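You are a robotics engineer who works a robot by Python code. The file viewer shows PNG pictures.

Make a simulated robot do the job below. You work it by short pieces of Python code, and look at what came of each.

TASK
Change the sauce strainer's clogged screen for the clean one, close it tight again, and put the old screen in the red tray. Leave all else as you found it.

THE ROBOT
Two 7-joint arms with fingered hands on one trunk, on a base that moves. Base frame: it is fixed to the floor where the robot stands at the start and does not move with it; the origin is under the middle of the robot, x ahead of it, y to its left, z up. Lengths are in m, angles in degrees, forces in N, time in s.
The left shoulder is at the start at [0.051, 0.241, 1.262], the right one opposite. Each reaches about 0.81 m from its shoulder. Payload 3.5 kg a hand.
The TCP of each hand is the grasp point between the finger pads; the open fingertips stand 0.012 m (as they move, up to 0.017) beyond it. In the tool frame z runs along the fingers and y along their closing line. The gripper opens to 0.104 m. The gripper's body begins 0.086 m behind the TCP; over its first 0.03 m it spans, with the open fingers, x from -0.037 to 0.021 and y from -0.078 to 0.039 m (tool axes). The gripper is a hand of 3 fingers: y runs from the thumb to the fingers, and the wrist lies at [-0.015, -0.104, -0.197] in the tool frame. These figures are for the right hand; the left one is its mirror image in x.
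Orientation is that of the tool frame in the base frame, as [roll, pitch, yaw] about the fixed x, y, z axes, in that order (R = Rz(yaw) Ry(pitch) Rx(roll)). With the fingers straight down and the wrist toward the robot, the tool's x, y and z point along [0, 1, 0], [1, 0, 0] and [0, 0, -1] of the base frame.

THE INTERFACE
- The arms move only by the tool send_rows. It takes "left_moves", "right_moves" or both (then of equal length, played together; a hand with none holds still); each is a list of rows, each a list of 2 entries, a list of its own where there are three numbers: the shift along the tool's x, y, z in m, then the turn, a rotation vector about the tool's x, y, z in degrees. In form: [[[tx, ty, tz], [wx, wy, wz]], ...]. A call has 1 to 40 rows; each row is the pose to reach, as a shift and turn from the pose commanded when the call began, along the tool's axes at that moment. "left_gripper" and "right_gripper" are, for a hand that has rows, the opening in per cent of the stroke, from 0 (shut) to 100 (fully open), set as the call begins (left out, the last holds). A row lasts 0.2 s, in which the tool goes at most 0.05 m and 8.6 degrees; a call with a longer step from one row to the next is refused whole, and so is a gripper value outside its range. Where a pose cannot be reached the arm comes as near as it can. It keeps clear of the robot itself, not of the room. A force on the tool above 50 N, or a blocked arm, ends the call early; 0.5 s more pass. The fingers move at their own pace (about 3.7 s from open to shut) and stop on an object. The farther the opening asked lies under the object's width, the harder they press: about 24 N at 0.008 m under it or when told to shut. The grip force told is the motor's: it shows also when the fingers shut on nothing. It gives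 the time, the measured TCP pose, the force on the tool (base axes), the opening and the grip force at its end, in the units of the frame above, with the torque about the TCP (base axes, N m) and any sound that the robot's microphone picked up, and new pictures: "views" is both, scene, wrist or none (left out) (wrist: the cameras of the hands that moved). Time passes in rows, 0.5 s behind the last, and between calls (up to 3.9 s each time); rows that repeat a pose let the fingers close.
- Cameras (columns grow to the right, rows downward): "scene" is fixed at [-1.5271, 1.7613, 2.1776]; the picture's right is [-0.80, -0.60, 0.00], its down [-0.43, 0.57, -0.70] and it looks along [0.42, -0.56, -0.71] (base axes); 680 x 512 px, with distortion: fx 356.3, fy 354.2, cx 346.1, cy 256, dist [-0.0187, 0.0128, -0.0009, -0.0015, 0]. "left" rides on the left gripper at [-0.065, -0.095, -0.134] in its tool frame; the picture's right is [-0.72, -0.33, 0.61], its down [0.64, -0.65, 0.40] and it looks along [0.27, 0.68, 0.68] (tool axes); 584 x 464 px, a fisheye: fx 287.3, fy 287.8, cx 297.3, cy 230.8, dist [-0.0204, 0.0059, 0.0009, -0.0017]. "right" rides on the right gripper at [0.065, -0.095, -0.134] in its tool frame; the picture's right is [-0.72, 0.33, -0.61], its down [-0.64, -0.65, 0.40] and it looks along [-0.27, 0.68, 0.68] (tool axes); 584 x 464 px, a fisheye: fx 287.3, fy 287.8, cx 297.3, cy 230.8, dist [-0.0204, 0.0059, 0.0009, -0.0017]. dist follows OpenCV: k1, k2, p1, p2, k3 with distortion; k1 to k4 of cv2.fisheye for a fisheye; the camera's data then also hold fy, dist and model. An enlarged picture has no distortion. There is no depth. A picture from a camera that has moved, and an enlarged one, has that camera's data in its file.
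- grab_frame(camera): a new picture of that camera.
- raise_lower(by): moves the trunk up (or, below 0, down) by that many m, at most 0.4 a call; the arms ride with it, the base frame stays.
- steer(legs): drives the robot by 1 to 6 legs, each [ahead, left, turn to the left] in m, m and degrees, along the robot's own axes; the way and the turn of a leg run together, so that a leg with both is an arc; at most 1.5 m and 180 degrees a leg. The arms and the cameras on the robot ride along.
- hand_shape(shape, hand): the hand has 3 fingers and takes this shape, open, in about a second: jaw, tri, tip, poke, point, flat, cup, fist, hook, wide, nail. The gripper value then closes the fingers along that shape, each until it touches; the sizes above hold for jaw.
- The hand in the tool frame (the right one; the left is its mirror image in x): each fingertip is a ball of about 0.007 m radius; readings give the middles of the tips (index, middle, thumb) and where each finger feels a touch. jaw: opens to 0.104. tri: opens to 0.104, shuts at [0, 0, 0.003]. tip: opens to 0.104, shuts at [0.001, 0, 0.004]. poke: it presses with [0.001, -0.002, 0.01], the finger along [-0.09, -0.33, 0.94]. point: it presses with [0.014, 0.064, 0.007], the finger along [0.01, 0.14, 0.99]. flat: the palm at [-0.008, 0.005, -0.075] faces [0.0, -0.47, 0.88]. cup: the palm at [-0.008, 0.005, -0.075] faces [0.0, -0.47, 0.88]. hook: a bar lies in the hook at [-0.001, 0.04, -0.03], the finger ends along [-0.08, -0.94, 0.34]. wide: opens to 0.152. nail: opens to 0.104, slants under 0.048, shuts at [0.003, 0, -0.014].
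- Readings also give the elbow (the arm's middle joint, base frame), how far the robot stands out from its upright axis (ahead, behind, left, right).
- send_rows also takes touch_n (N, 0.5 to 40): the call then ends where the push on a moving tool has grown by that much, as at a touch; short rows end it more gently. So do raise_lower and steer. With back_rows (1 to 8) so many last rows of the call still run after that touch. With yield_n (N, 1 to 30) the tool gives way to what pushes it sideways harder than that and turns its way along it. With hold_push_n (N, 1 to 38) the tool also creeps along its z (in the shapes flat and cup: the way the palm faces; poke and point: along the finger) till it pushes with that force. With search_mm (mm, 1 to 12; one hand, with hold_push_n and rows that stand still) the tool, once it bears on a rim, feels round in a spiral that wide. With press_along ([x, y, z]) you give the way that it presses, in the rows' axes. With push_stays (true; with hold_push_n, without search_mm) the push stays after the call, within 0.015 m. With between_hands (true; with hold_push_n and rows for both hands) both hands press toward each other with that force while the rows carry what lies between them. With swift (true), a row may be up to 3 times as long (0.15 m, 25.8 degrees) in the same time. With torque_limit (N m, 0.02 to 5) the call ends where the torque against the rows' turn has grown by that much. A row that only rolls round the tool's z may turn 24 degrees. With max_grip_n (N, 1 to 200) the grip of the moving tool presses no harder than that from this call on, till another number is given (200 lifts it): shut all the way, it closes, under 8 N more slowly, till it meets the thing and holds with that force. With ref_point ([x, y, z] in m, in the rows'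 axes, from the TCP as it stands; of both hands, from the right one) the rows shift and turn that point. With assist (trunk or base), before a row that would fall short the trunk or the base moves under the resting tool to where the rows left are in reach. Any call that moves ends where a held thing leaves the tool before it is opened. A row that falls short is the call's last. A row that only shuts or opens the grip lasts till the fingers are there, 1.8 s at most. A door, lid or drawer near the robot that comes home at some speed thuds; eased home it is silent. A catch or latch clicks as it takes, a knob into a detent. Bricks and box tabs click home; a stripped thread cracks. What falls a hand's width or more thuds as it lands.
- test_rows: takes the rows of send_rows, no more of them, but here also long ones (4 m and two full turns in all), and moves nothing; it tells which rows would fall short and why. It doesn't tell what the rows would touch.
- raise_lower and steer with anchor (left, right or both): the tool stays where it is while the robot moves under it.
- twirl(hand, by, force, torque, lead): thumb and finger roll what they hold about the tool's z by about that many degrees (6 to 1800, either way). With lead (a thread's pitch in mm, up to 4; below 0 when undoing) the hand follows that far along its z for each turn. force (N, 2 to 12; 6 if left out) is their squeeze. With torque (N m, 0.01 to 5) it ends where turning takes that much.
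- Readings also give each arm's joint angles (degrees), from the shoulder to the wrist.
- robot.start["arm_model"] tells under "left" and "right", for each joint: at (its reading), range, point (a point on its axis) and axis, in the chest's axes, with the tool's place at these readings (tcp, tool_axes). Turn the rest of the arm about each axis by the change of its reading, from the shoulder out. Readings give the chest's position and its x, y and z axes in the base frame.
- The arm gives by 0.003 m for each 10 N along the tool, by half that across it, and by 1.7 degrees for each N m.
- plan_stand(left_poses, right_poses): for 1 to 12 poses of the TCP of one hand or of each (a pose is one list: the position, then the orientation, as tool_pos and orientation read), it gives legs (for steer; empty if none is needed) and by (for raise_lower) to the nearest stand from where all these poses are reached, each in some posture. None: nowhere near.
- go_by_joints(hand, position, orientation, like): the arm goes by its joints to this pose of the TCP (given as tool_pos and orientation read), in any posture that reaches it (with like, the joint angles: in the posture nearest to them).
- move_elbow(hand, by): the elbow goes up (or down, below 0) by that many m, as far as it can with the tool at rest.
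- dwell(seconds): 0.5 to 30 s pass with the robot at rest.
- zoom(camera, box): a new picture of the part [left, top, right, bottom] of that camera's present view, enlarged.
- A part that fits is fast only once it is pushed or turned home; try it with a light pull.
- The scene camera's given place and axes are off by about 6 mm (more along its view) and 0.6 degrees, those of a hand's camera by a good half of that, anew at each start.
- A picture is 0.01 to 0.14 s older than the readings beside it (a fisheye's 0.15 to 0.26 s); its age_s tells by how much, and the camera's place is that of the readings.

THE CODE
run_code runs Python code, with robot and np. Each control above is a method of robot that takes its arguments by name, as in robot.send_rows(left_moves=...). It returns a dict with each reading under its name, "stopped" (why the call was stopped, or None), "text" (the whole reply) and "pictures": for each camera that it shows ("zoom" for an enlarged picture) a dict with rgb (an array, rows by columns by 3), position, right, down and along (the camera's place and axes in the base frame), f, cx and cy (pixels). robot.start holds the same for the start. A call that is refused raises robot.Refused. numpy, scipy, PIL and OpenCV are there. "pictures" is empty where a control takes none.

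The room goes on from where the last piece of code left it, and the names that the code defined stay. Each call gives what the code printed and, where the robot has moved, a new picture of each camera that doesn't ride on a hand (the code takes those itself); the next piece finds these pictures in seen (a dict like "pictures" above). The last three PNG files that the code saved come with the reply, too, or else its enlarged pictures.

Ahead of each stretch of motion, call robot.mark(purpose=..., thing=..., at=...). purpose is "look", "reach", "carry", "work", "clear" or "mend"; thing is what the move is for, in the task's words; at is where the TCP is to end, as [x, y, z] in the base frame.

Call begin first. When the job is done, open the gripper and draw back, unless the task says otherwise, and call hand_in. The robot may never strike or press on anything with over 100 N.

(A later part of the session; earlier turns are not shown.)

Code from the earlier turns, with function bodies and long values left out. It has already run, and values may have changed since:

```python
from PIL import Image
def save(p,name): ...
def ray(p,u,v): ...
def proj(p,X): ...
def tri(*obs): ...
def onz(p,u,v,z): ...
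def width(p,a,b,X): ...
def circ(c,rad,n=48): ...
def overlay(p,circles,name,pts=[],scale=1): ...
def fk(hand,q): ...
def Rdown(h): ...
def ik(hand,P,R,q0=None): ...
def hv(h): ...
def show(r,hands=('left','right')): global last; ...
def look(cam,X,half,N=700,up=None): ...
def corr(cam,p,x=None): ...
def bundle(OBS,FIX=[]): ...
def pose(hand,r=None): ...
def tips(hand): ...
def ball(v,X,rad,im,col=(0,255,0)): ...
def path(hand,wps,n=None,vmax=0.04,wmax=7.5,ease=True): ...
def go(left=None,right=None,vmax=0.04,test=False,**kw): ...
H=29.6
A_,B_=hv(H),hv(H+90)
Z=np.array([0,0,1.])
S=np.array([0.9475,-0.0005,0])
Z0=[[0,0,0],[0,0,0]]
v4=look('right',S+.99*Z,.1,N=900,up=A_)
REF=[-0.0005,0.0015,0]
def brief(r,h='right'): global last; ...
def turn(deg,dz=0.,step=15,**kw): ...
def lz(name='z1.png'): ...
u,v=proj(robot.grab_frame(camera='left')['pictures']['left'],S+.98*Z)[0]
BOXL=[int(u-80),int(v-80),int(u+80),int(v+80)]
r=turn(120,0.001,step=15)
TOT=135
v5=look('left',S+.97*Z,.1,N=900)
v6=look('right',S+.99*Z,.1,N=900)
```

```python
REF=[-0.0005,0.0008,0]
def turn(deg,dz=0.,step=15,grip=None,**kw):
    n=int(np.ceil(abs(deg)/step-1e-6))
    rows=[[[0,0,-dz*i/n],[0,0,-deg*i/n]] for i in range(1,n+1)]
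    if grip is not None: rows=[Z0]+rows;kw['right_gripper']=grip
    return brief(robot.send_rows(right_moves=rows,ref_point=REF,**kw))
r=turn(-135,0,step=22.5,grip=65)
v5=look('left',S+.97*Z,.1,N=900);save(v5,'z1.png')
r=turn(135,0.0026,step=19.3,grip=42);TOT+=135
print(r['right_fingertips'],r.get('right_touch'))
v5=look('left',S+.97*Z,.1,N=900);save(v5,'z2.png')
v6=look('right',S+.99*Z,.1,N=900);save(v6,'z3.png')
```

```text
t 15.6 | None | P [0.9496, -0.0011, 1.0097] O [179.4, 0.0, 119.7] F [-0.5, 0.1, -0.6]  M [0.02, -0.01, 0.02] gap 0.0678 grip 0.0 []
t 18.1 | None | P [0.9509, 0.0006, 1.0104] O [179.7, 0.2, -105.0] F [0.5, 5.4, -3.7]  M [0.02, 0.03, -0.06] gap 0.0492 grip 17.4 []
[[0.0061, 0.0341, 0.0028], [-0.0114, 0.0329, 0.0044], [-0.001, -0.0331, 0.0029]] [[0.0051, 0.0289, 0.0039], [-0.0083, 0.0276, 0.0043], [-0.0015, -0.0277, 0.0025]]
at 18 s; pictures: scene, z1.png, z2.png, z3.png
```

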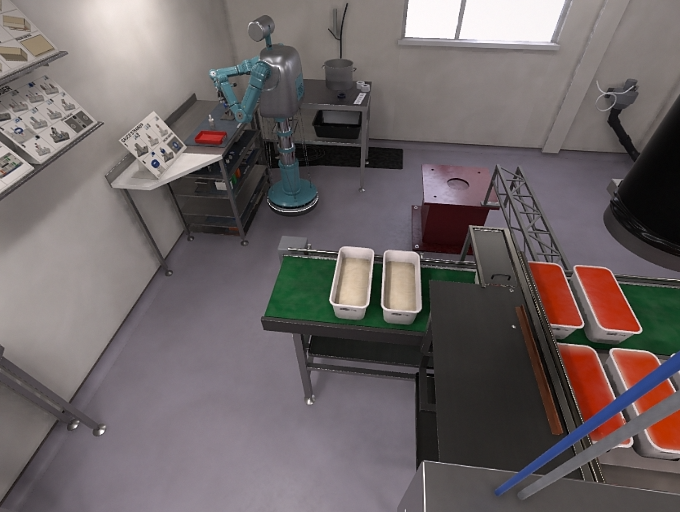

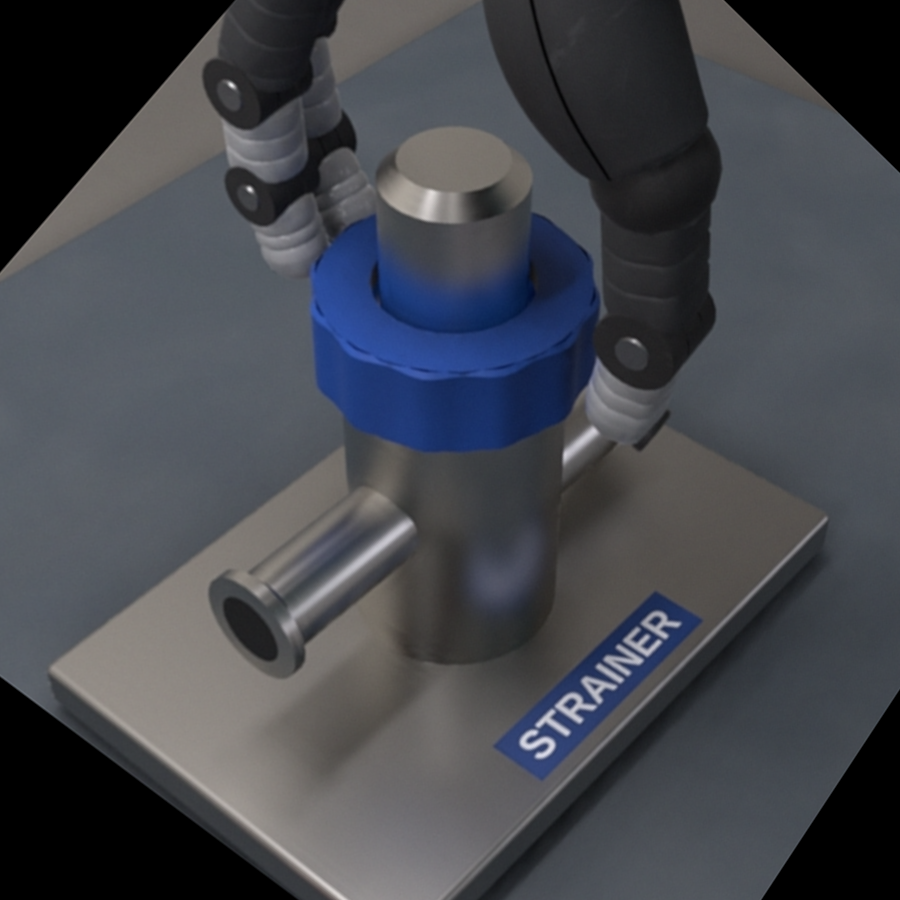

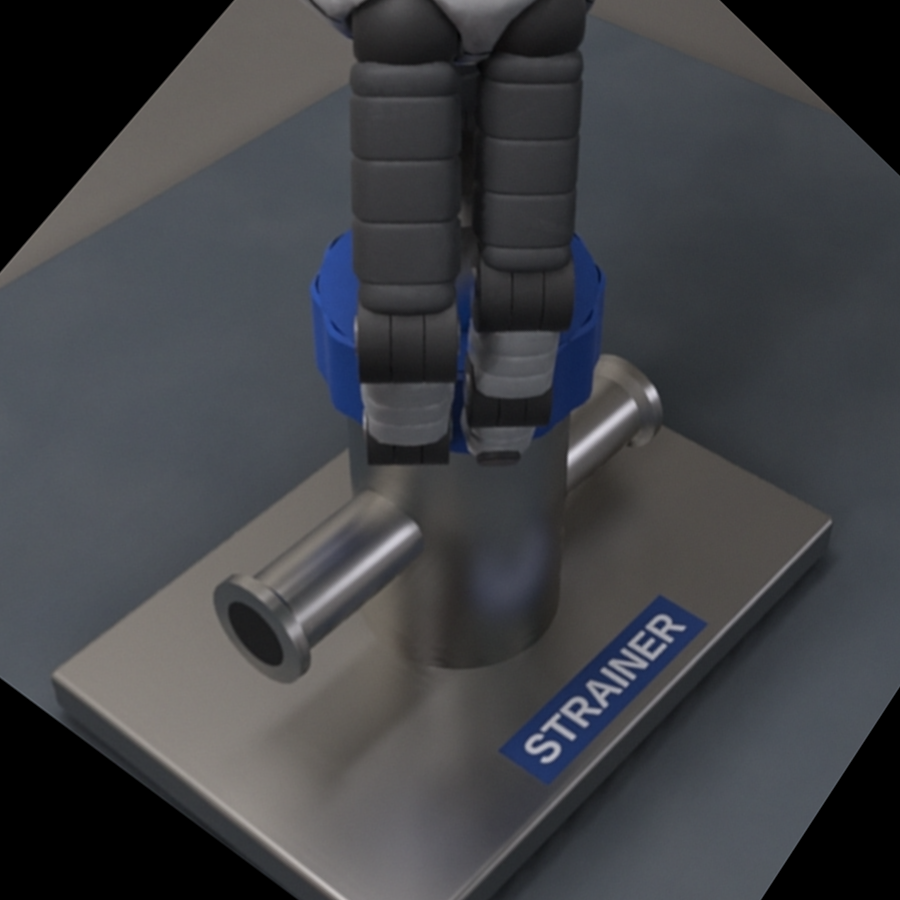

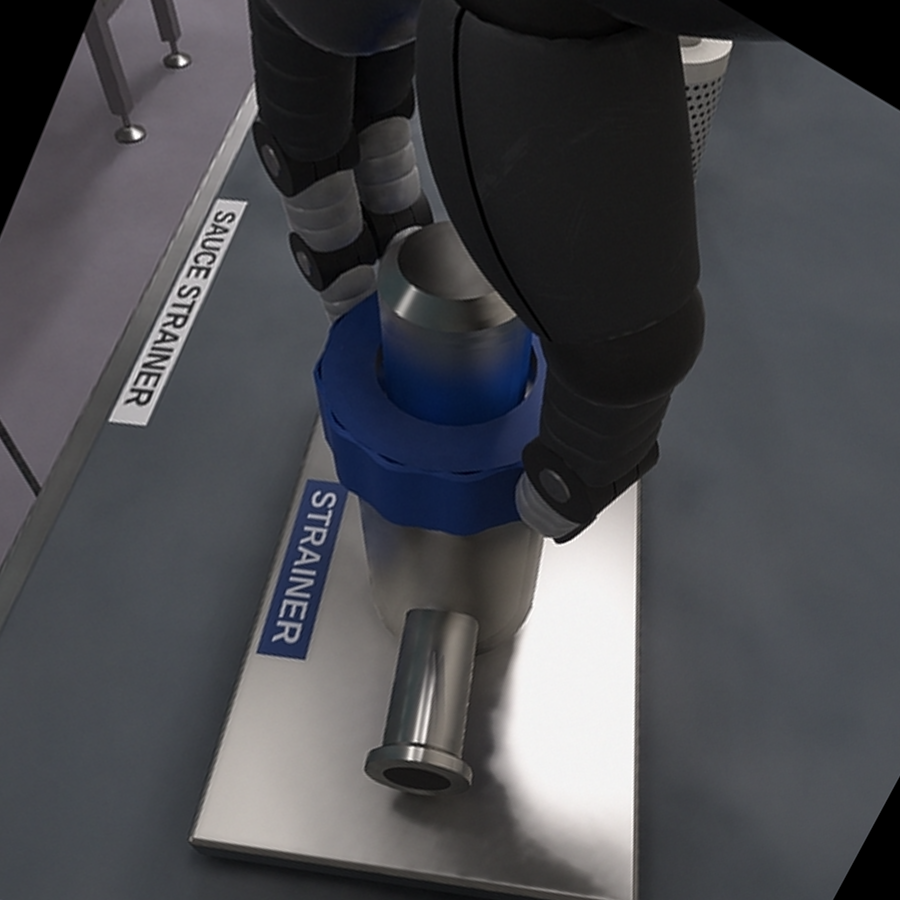

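```python
def turn(deg,dz=0.,step=15,grip=None,dxy=(0,0),**kw):
    n=int(np.ceil(abs(deg)/step-1e-6))
    R0=Rdown(last['right_orientation'][2]-90);d=R0.T@np.array([dxy[0],dxy[1],dz])
    rows=[[(d*i/n).tolist(),[0,0,-deg*i/n]] for i in range(1,n+1)]
    if grip is not None: rows=[Z0]+rows;kw['right_gripper']=grip
    return brief(robot.send_rows(right_moves=rows,ref_point=REF,**kw))
ims=[]
for k in range(2):
    r=turn(-135,-0.002,step=22.5,grip=63,dxy=(0.0002,0.0008) if k==0 else (0,0))
    ims.append(look('left',S+1.01*Z,.055,N=500)['rgb'])
    r=turn(135,0.003,step=19.3,grip=42);TOT+=135
    ims.append(look('right',S+1.01*Z,.055,N=500)['rgb'])
    if r['stopped'] or r['right_contact_force'][2]>-1.8: break
print(TOT)
Image.fromarray(np.hstack(ims)).save('z1.png')
```

```text
t 21.7 | None | P [0.9484, 0.001, 1.0101] O [179.5, -0.2, 119.8] F [0.3, 0.2, -0.3]  M [0.02, -0.02, 0.03] gap 0.0653 grip 0.0 []
t 24.4 | None | P [0.9505, -0.0008, 1.0119] O [179.8, 0.7, -105.3] F [-1.8, 1.1, -4.7]  M [0.0, 0.07, -0.04] gap 0.0493 grip 17.0 []
t 28.1 | None | P [0.9494, 0.0001, 1.0109] O [179.5, 0.0, 119.7] F [-0.1, 0.0, 0.0]  M [-0.01, -0.01, 0.0] gap 0.067 grip 0.0 []
t 30.6 | None | P [0.95, -0.0009, 1.0117] O [179.8, 0.1, -105.3] F [0.2, 1.3, -6.1]  M [0.05, 0.09, -0.07] gap 0.0492 grip 17.0 []
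540
at 31 s; pictures: scene, z1.png
```

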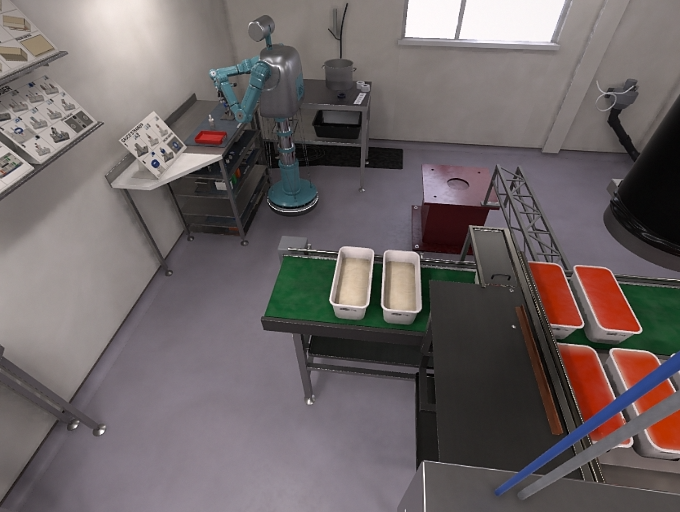

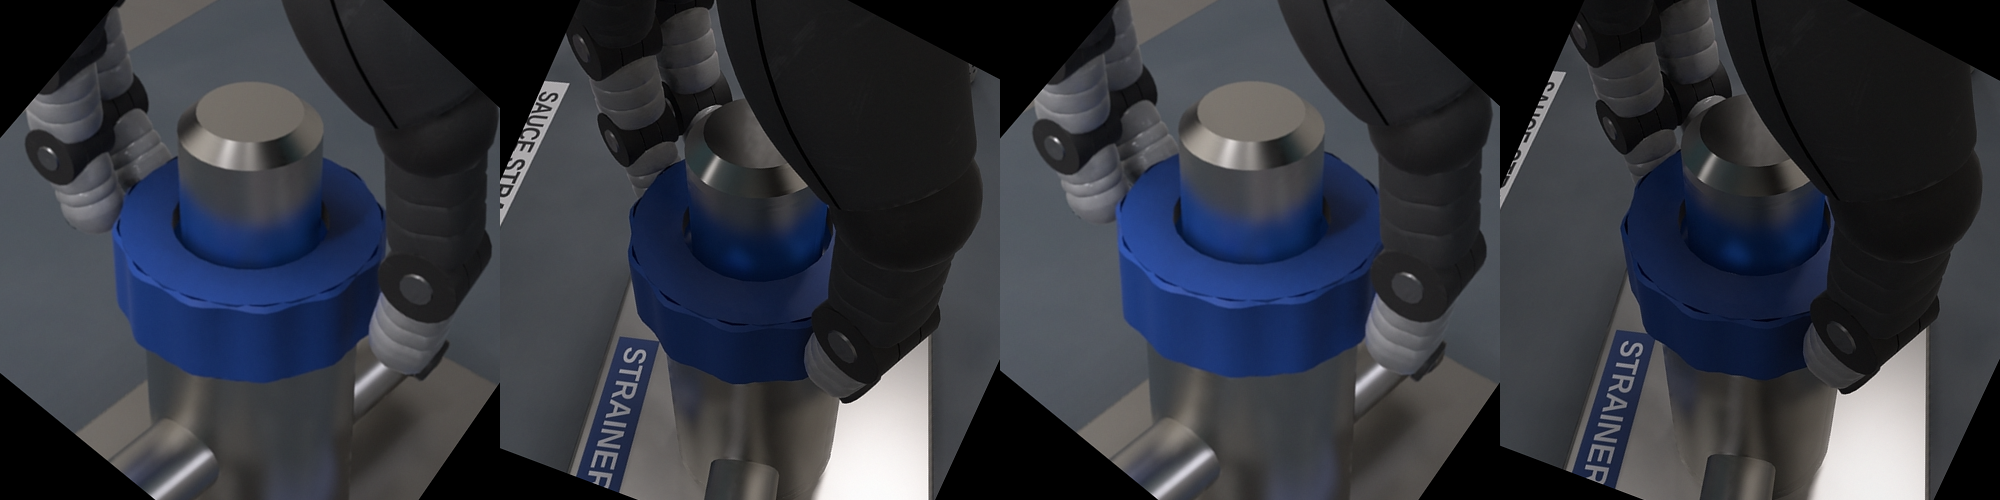

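```python
ims=[]
for k in range(3):
    r=turn(-135,-0.002,step=22.5,grip=63)
    ims.append(look('left',S+1.01*Z,.055,N=500)['rgb'])
    r=turn(135,0.003,step=19.3,grip=42);TOT+=135
    if r['stopped'] or r['right_contact_force'][2]>-2.2: break
ims.append(look('right',S+1.01*Z,.055,N=500)['rgb'])
print(TOT)
Image.fromarray(np.hstack(ims)).save('z1.png');zb=lz('z2.png')
```

```text
t 33.7 | None | P [0.9493, -0.001, 1.0115] O [179.6, -0.3, 119.5] F [0.0, 0.1, -0.1]  M [-0.03, 0.02, 0.03] gap 0.0665 grip 0.2 []
t 36.2 | None | P [0.9509, -0.0015, 1.0127] O [179.5, 0.3, -105.2] F [0.5, 1.6, -6.3]  M [0.04, -0.01, -0.03] gap 0.049 grip 16.2 []
t 39.5 | None | P [0.9483, -0.0, 1.0123] O [179.4, -0.2, 119.8] F [-0.7, -0.3, 0.1]  M [-0.01, -0.02, 0.01] gap 0.0666 grip 0.1 []
t 42.0 | None | P [0.9503, -0.0008, 1.013] O [179.9, 0.4, -105.1] F [-0.1, 1.4, -2.8]  M [0.0, -0.01, -0.02] gap 0.0494 grip 16.8 []
t 44.9 | None | P [0.9496, -0.001, 1.0139] O [179.8, -0.2, 119.8] F [0.2, -0.3, 0.4]  M [0.04, 0.0, -0.02] gap 0.0674 grip 0.2 []
t 47.6 | None | P [0.9501, -0.0004, 1.0154] O [179.7, 0.3, -105.2] F [-1.1, 2.6, -4.0]  M [-0.02, 0.03, -0.04] gap 0.049 grip 16.2 []
945
at 48 s; pictures: scene, z1.png, z2.png
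```

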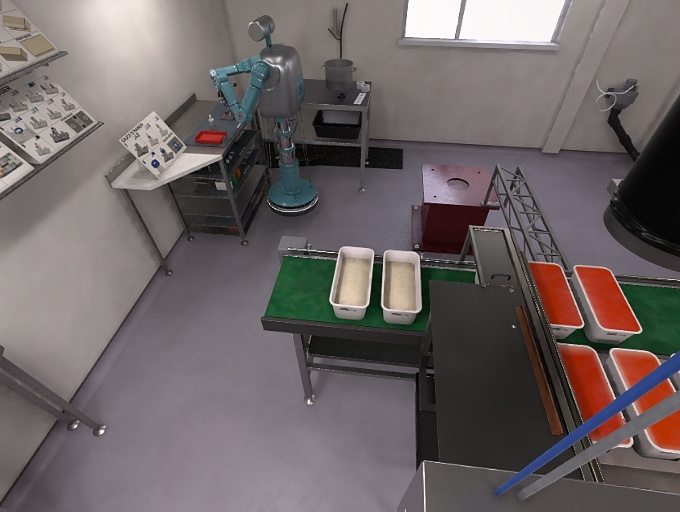

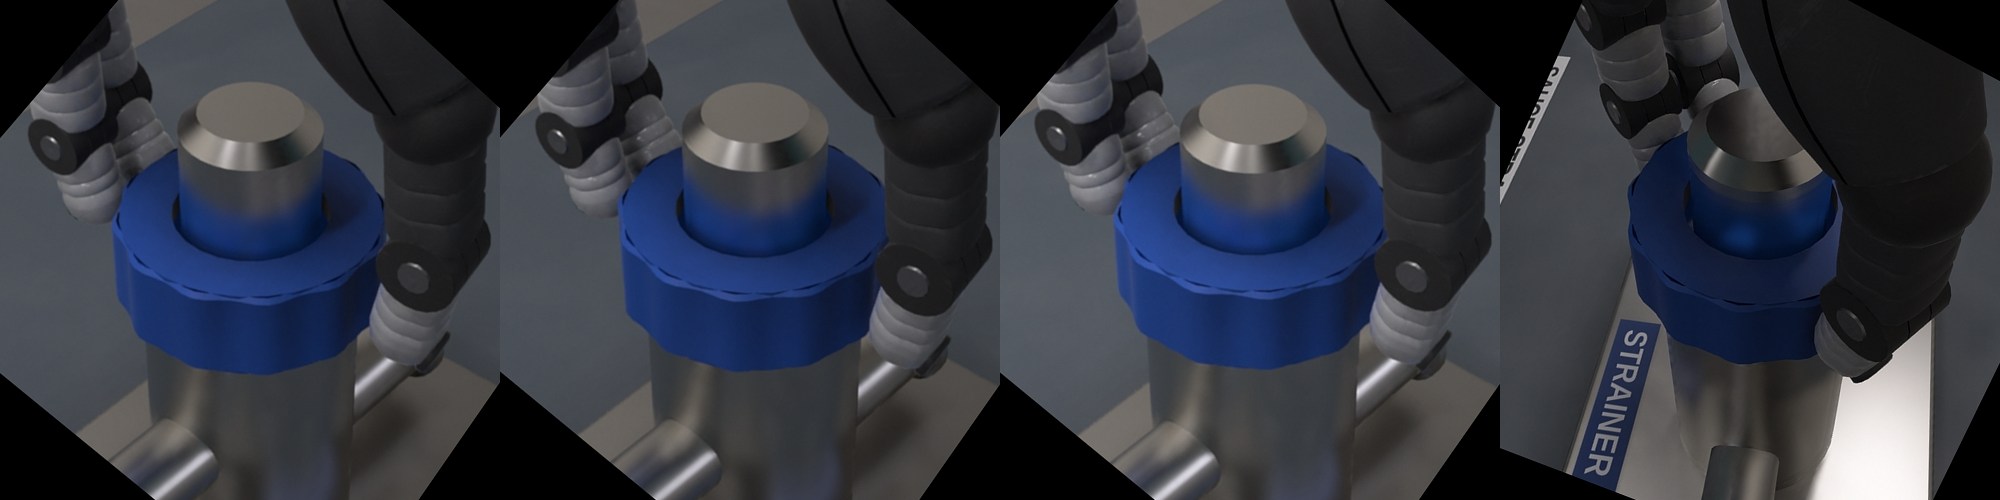

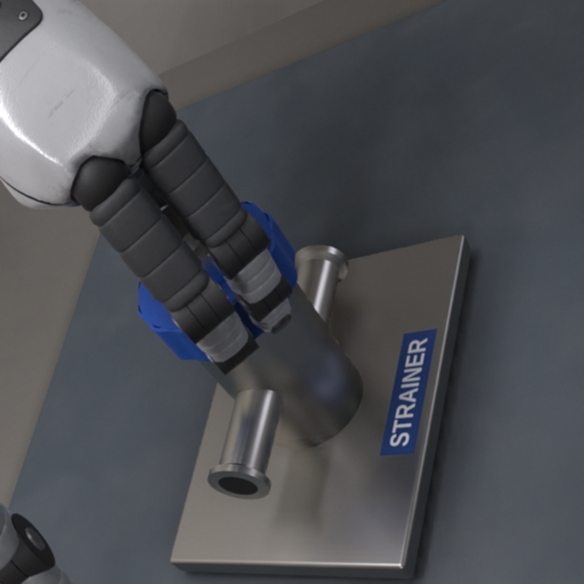

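```python
ims=[look('right',S+1.01*Z,.055,N=500)['rgb']]
for k in range(2):
    r=turn(-135,-0.002,step=22.5,grip=63)
    ims.append(look('left',S+1.01*Z,.055,N=500)['rgb'])
    r=turn(135,0.0032,step=19.3,grip=42);TOT+=135
    if r['stopped'] or r['right_contact_force'][2]>-2.5: break
ims.append(look('right',S+1.01*Z,.055,N=500)['rgb'])
print(TOT)
Image.fromarray(np.hstack(ims)).save('z1.png');zb=lz('z2.png')
```

```text
t 50.9 | None | P [0.9506, -0.0015, 1.0157] O [179.7, 0.0, 119.7] F [-0.4, -0.3, -0.8]  M [0.01, 0.03, -0.03] gap 0.0655 grip 0.0 []
t 53.7 | None | P [0.9503, -0.0019, 1.016] O [180.0, 0.2, -105.0] F [0.9, 1.3, -2.3]  M [-0.01, 0.06, -0.03] gap 0.0485 grip 16.4 []
1080
at 54 s; pictures: scene, z1.png, z2.png
```

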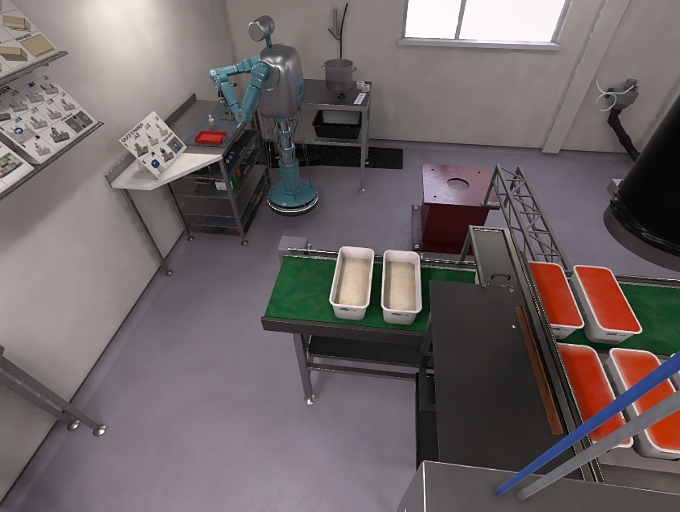

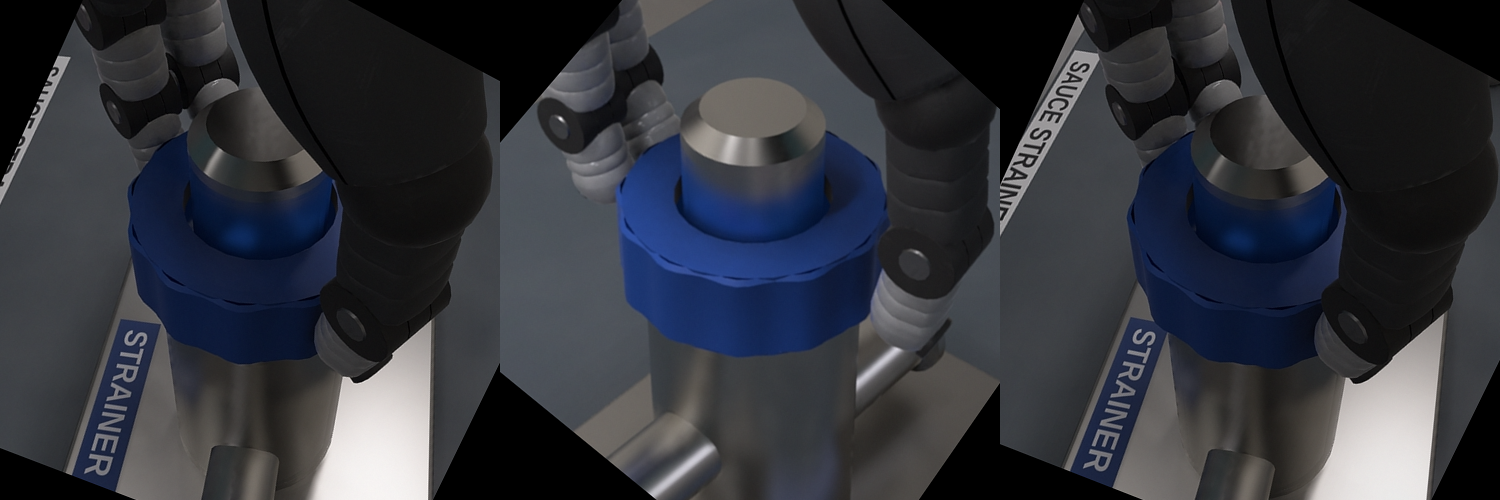

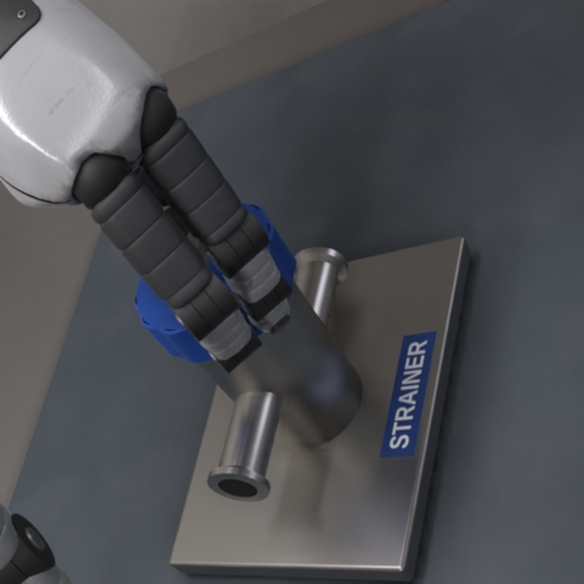

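```python
r=brief(robot.send_rows(right_moves=[[[0,0,-0.002*i],[0,0,0]] for i in range(1,7)],touch_n=6))
v5=look('left',S+1.01*Z,.07,N=700);save(v5,'z1.png')
v6=look('right',S+1.01*Z,.07,N=700);save(v6,'z2.png')
```

```text
t 54.9 | stopped in row 3 (right hand): the force on the tool changed by as much as was asked; the commanded pose now lies on the row's line, as far along as the tool got | P [0.9504, -0.0018, 1.016] O [-179.9, 0.2, -105.2] F [0.1, 0.5, -3.2]  M [0.01, 0.0, 0.02] gap 0.0492 grip 16.7 ["stopped in row 3 (right hand): the force on the tool changed by as much as was asked; the commanded pose now lies on the row's line, as far along as the tool got"]
at 55 s; pictures: scene, z1.png, z2.png
```

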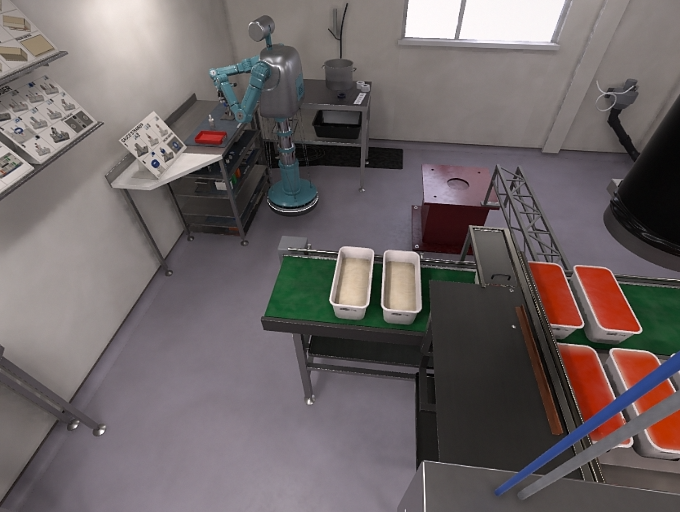

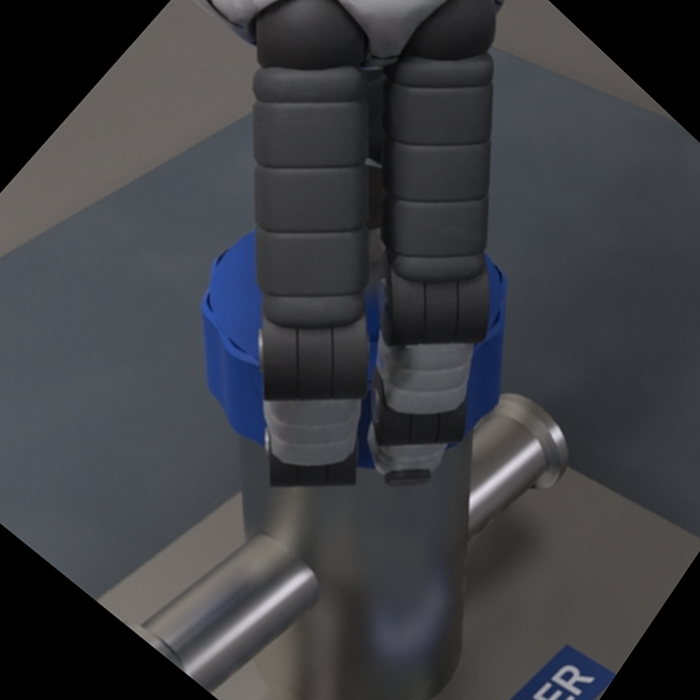

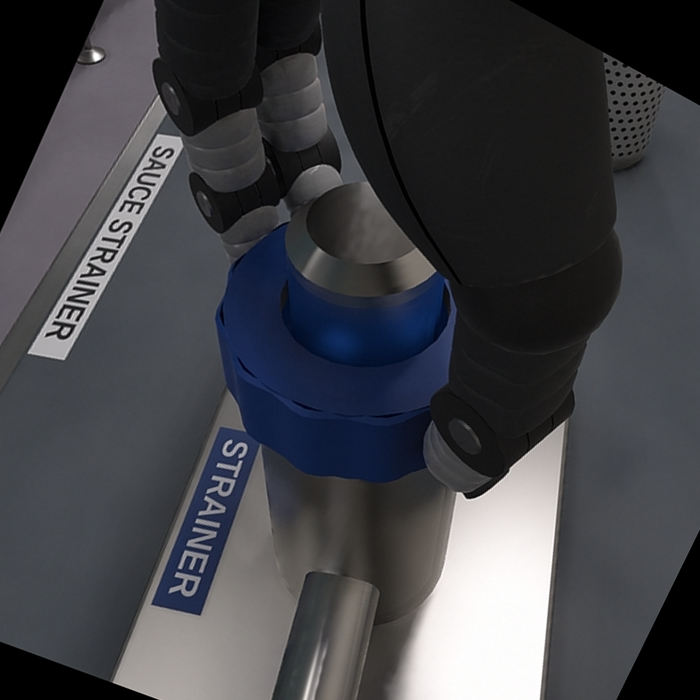

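```python
ims=[]
r=turn(-135,-0.0015,step=22.5,grip=63,dxy=(-0.0003,0.0004))
ims.append(look('left',S+1.01*Z,.055,N=500)['rgb']);ims.append(look('right',S+1.01*Z,.055,N=500)['rgb'])
r=turn(135,0.004,step=19.3,grip=42);TOT+=135
ims.append(look('right',S+1.01*Z,.055,N=500)['rgb'])
print(TOT)
Image.fromarray(np.hstack(ims)).save('z1.png');zb=lz('z2.png')
```

```text
t 57.6 | None | P [0.9477, 0.002, 1.0173] O [179.5, -0.2, 119.5] F [0.6, -1.0, -0.1]  M [-0.01, -0.01, 0.01] gap 0.0674 grip 0.1 []
t 60.1 | None | P [0.951, -0.0013, 1.0197] O [-179.9, 0.3, -105.4] F [0.1, -0.1, -1.5]  M [0.01, 0.02, -0.02] gap 0.0492 grip 17.3 []
1215
at 60 s; pictures: scene, z1.png, z2.png
```

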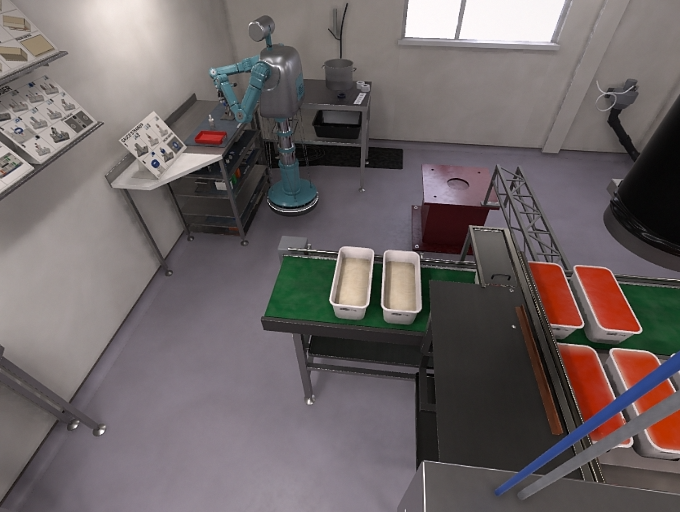

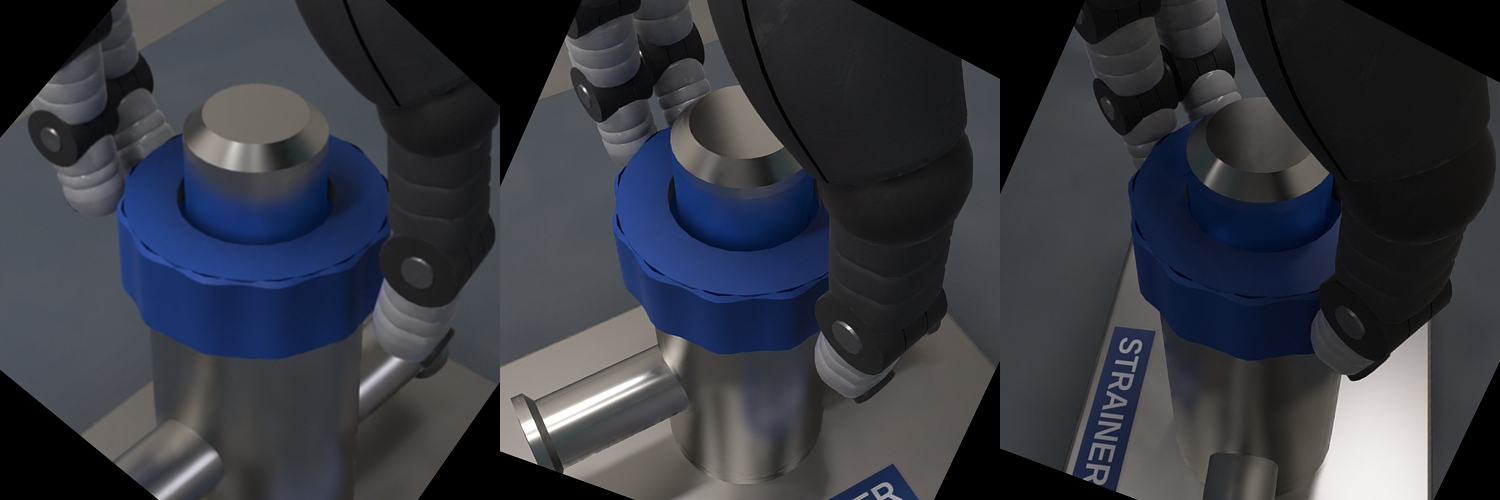

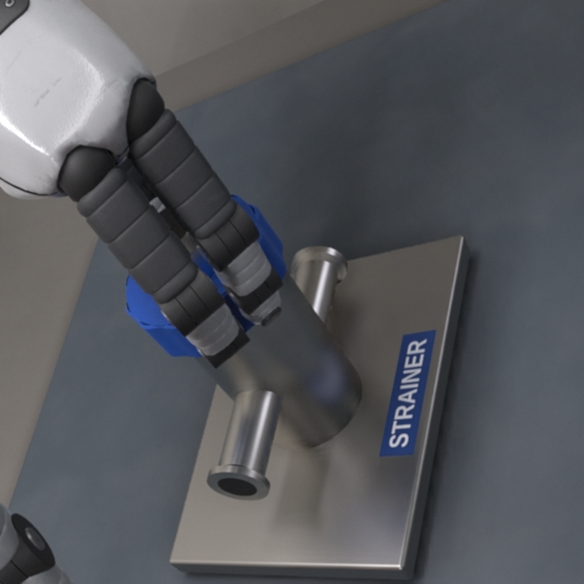

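```python
NUT_OFF=dict(P=np.array([0.9505,-0.0012,1.0197]),h=H+135)
vn0=look('right',S+1.01*Z,.07,N=700)
robot.mark(purpose='carry',thing='blue nut of the sauce strainer',at=(S+1.085*Z).tolist())
r=brief(robot.send_rows(right_moves=[[[0,0,-0.005*i],[0,0,0]] for i in range(1,12)],touch_n=7))
v5=look('left',S+1.03*Z,.07,N=700);save(v5,'z1.png')
v6=look('right',S+1.03*Z,.07,N=700);save(v6,'z2.png')
```

```text
t 62.8 | None | P [0.9506, -0.0007, 1.0759] O [-179.9, 0.3, -105.4] F [-0.1, -0.1, -0.5]  M [0.02, 0.02, -0.02] gap 0.0489 grip 16.2 []
at 63 s; pictures: scene, z1.png, z2.png
```

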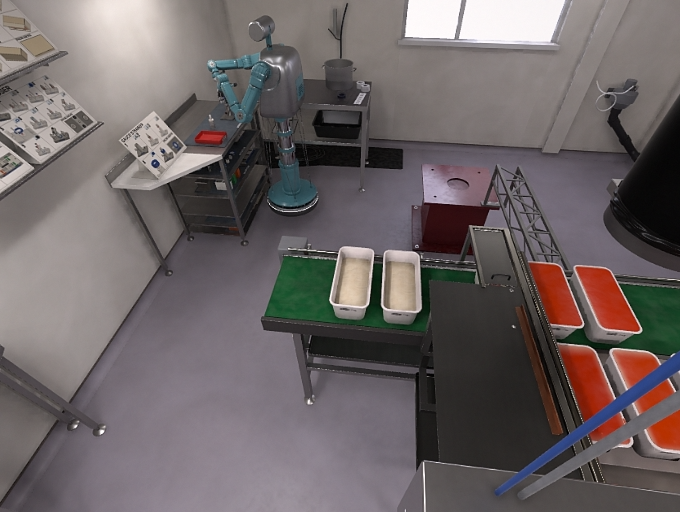

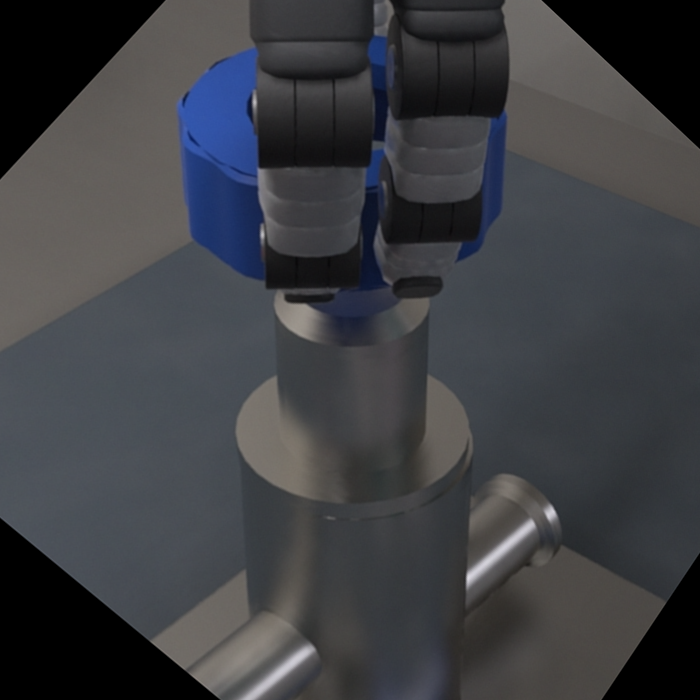

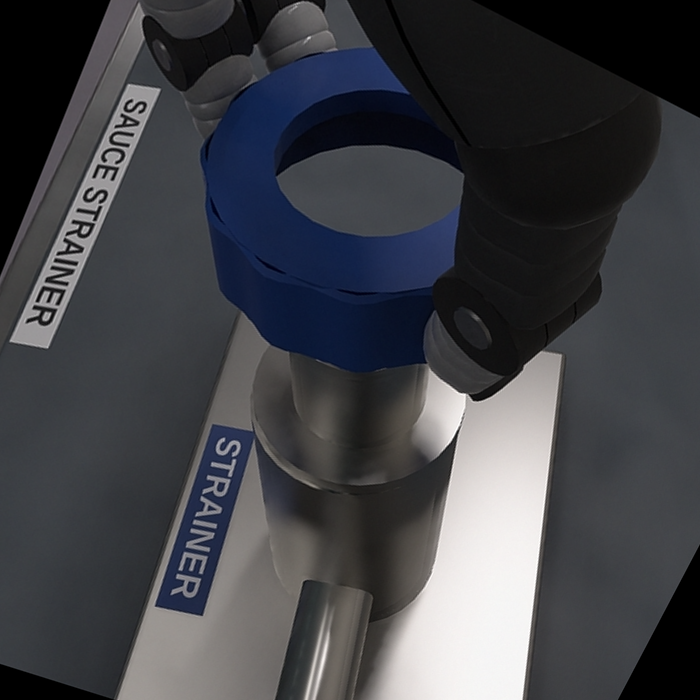

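```python
vn1=look('right',S+1.05*Z,.07,N=700);Pn1=pose('right')
S=np.array([0.949,-0.0008,0])
HL=H-45
PARK=S+0.02*A_-0.19*B_+1.04*Z
Rt=[(S+0.01*A_-0.09*B_+1.08*Z,Rdown(H+112)),(PARK,Rdown(H+90))]
Lt=[(S+0.012*B_+1.085*Z,Rdown(HL)),(S+1.068*Z,None)]
go(Lt,Rt,test=True)
robot.mark(purpose='reach',thing='steel plug of the sauce strainer',at=(S+1.031*Z).tolist())
r=go(Lt,Rt,vmax=0.035,left_gripper=46)
```

```text
every row is in reach
left fingertips at the last pose, as now bent (base frame): [[0.979, -0.015, 1.065], [0.984, 0.001, 1.065], [0.916, 0.008, 1.066]]
right fingertips at the last pose, as now bent (base frame): [[1.039, -0.132, 1.036], [1.054, -0.123, 1.036], [1.077, -0.185, 1.037]]
t 64.8 stopped None
left [0.9505, -0.0008, 1.07] [-179.7, 0.1, 74.3] F [0.7, -0.4, -0.3] M [0.0, -0.01, 0.02] gap 0.0485 grip 0.1
right [1.0596, -0.1566, 1.0404] [179.8, 0.0, -150.1] F [0.6, 0.2, -0.6] M [0.0, -0.03, 0.0] gap 0.0489 grip 16.3
at 65 s; pictures: scene, 140_zoom.png
```

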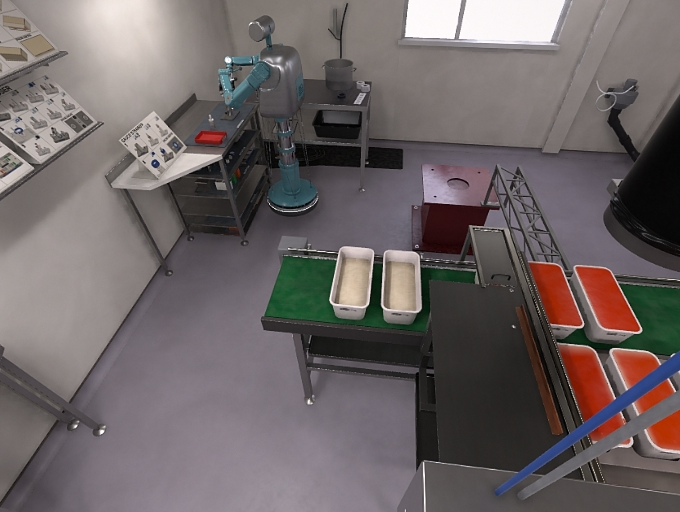

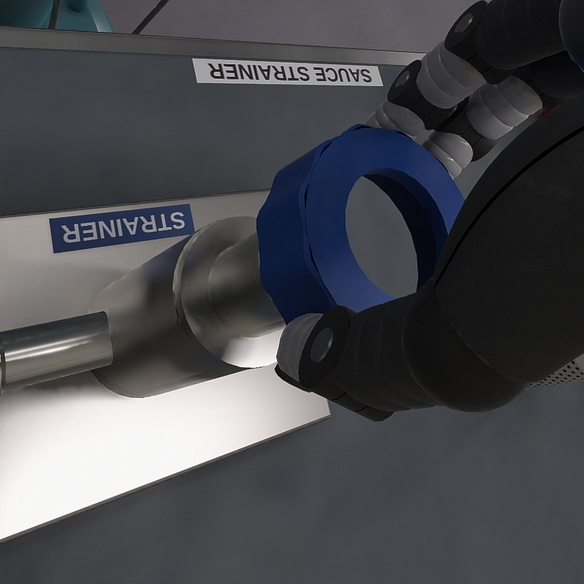

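```python
v7=look('left',S+1.03*Z,.07,N=800);v8=look('right',S+1.03*Z,.07,N=800)
TL=tips('left')
cs=[(S+z*Z,r_) for z,r_ in [(1.045,.011),(1.012,.0235)]]
overlay(corr('left',v7),cs,'z1.png',pts=TL);overlay(corr('right',v8),cs,'z2.png',pts=TL)
g=robot.grab_frame(camera='left');print(g.keys());save(g['pictures']['left'],'z3.png')
```

```text
dict_keys(['stopped', 'text', 'taken', 'pictures'])
at 65 s; pictures: z1.png, z2.png, z3.png
```

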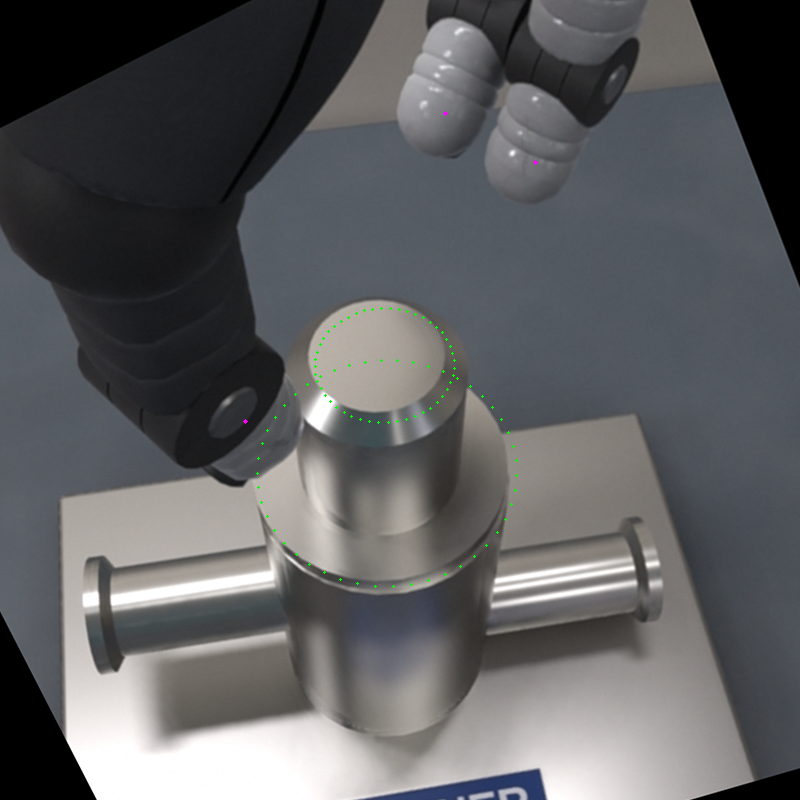

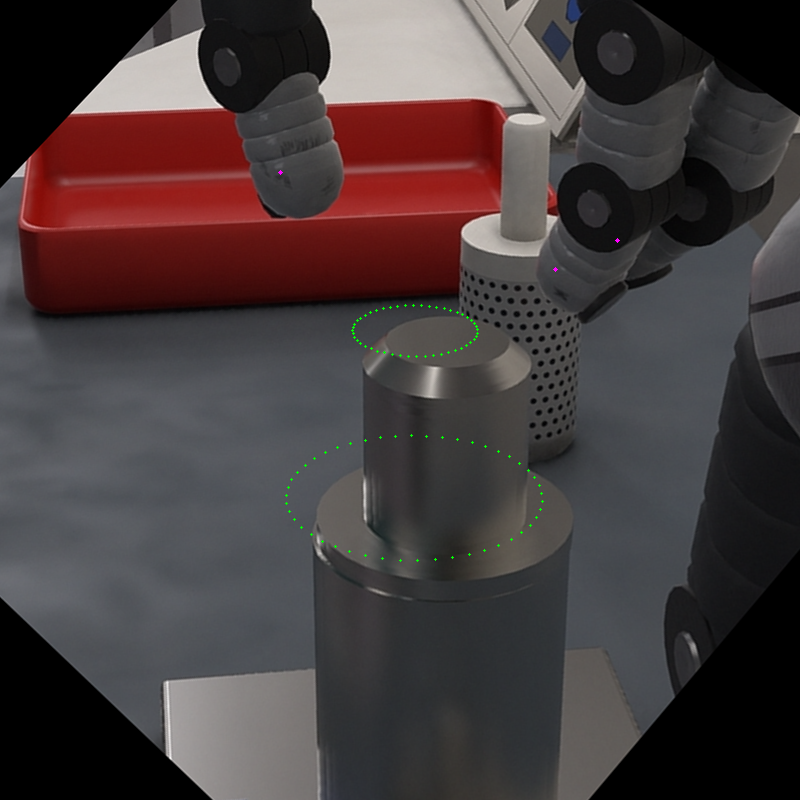

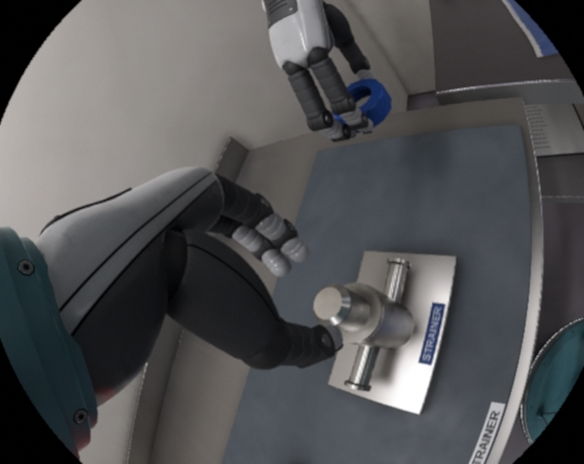

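```python
def lin(hand,d,step=0.02,grip=None,pre=False,**kw):
    """straight shift d (base axes), hand taken as pointing straight down"""
    d=np.array(d,float);n=max(1,int(np.ceil(np.linalg.norm(d)/step-1e-6)))
    t=Rdown(last[hand+'_orientation'][2]-90).T@d
    rows=[[(t*i/n).tolist(),[0,0,0]] for i in range(1,n+1)]
    if pre: rows=[Z0]+rows
    if grip is not None: kw[hand+'_gripper']=grip
    return brief(robot.send_rows(**{hand+'_moves':rows},**kw),hand)
r=lin('left',[-0.0004,0.0005,-0.040],step=0.015,grip=40)
r=brief(robot.send_rows(left_moves=[Z0],left_gripper=0,max_grip_n=16),'left');print(r['left_fingertips'],r.get('left_touch'))
PLUG_IN=pose('left')
vp_l=look('left',S+1.02*Z,.06,N=700);vp_r=look('right',S+1.03*Z,.07,N=800);save(vp_l,'z1.png');save(vp_r,'z2.png')
robot.mark(purpose='work',thing='steel plug of the sauce strainer',at=(S+1.085*Z).tolist())
if r['left_finger_gap']>0.015:
    r=lin('left',[0,0,0.055],step=0.005,touch_n=12)
v8=look('right',S+1.03*Z,.07,N=800);save(v8,'z3.png')
```

```text
t 65.8 | None | P [0.9491, 0.0004, 1.0293] O [-179.7, 0.1, 74.4] F [-1.4, -0.3, 0.3]  M [-0.03, -0.02, -0.02] gap 0.0398 grip 0.0 []
t 67.2 | None | P [0.949, -0.001, 1.0289] O [-179.8, 0.1, 74.4] F [0.8, -1.6, 0.0] [0.56, -0.26, 0.13] M [0.03, -0.01, -0.02] gap 0.0215 grip 11.4 []
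[[-0.0069, 0.018, 0.0038], [0.0115, 0.0168, 0.0036], [-0.0002, -0.0194, 0.0036]] [[-0.004, 0.0142, 0.0035], [0.0092, 0.0136, 0.0043], [-0.0003, -0.0145, 0.0026]]
t 69.8 | None | P [0.9495, -0.0002, 1.0849] O [-179.7, 0.1, 74.4] F [0.2, -0.1, -2.2]  M [0.01, -0.01, 0.0] gap 0.0201 grip 16.3 []
at 70 s; pictures: scene, z1.png, z2.png, z3.png
```

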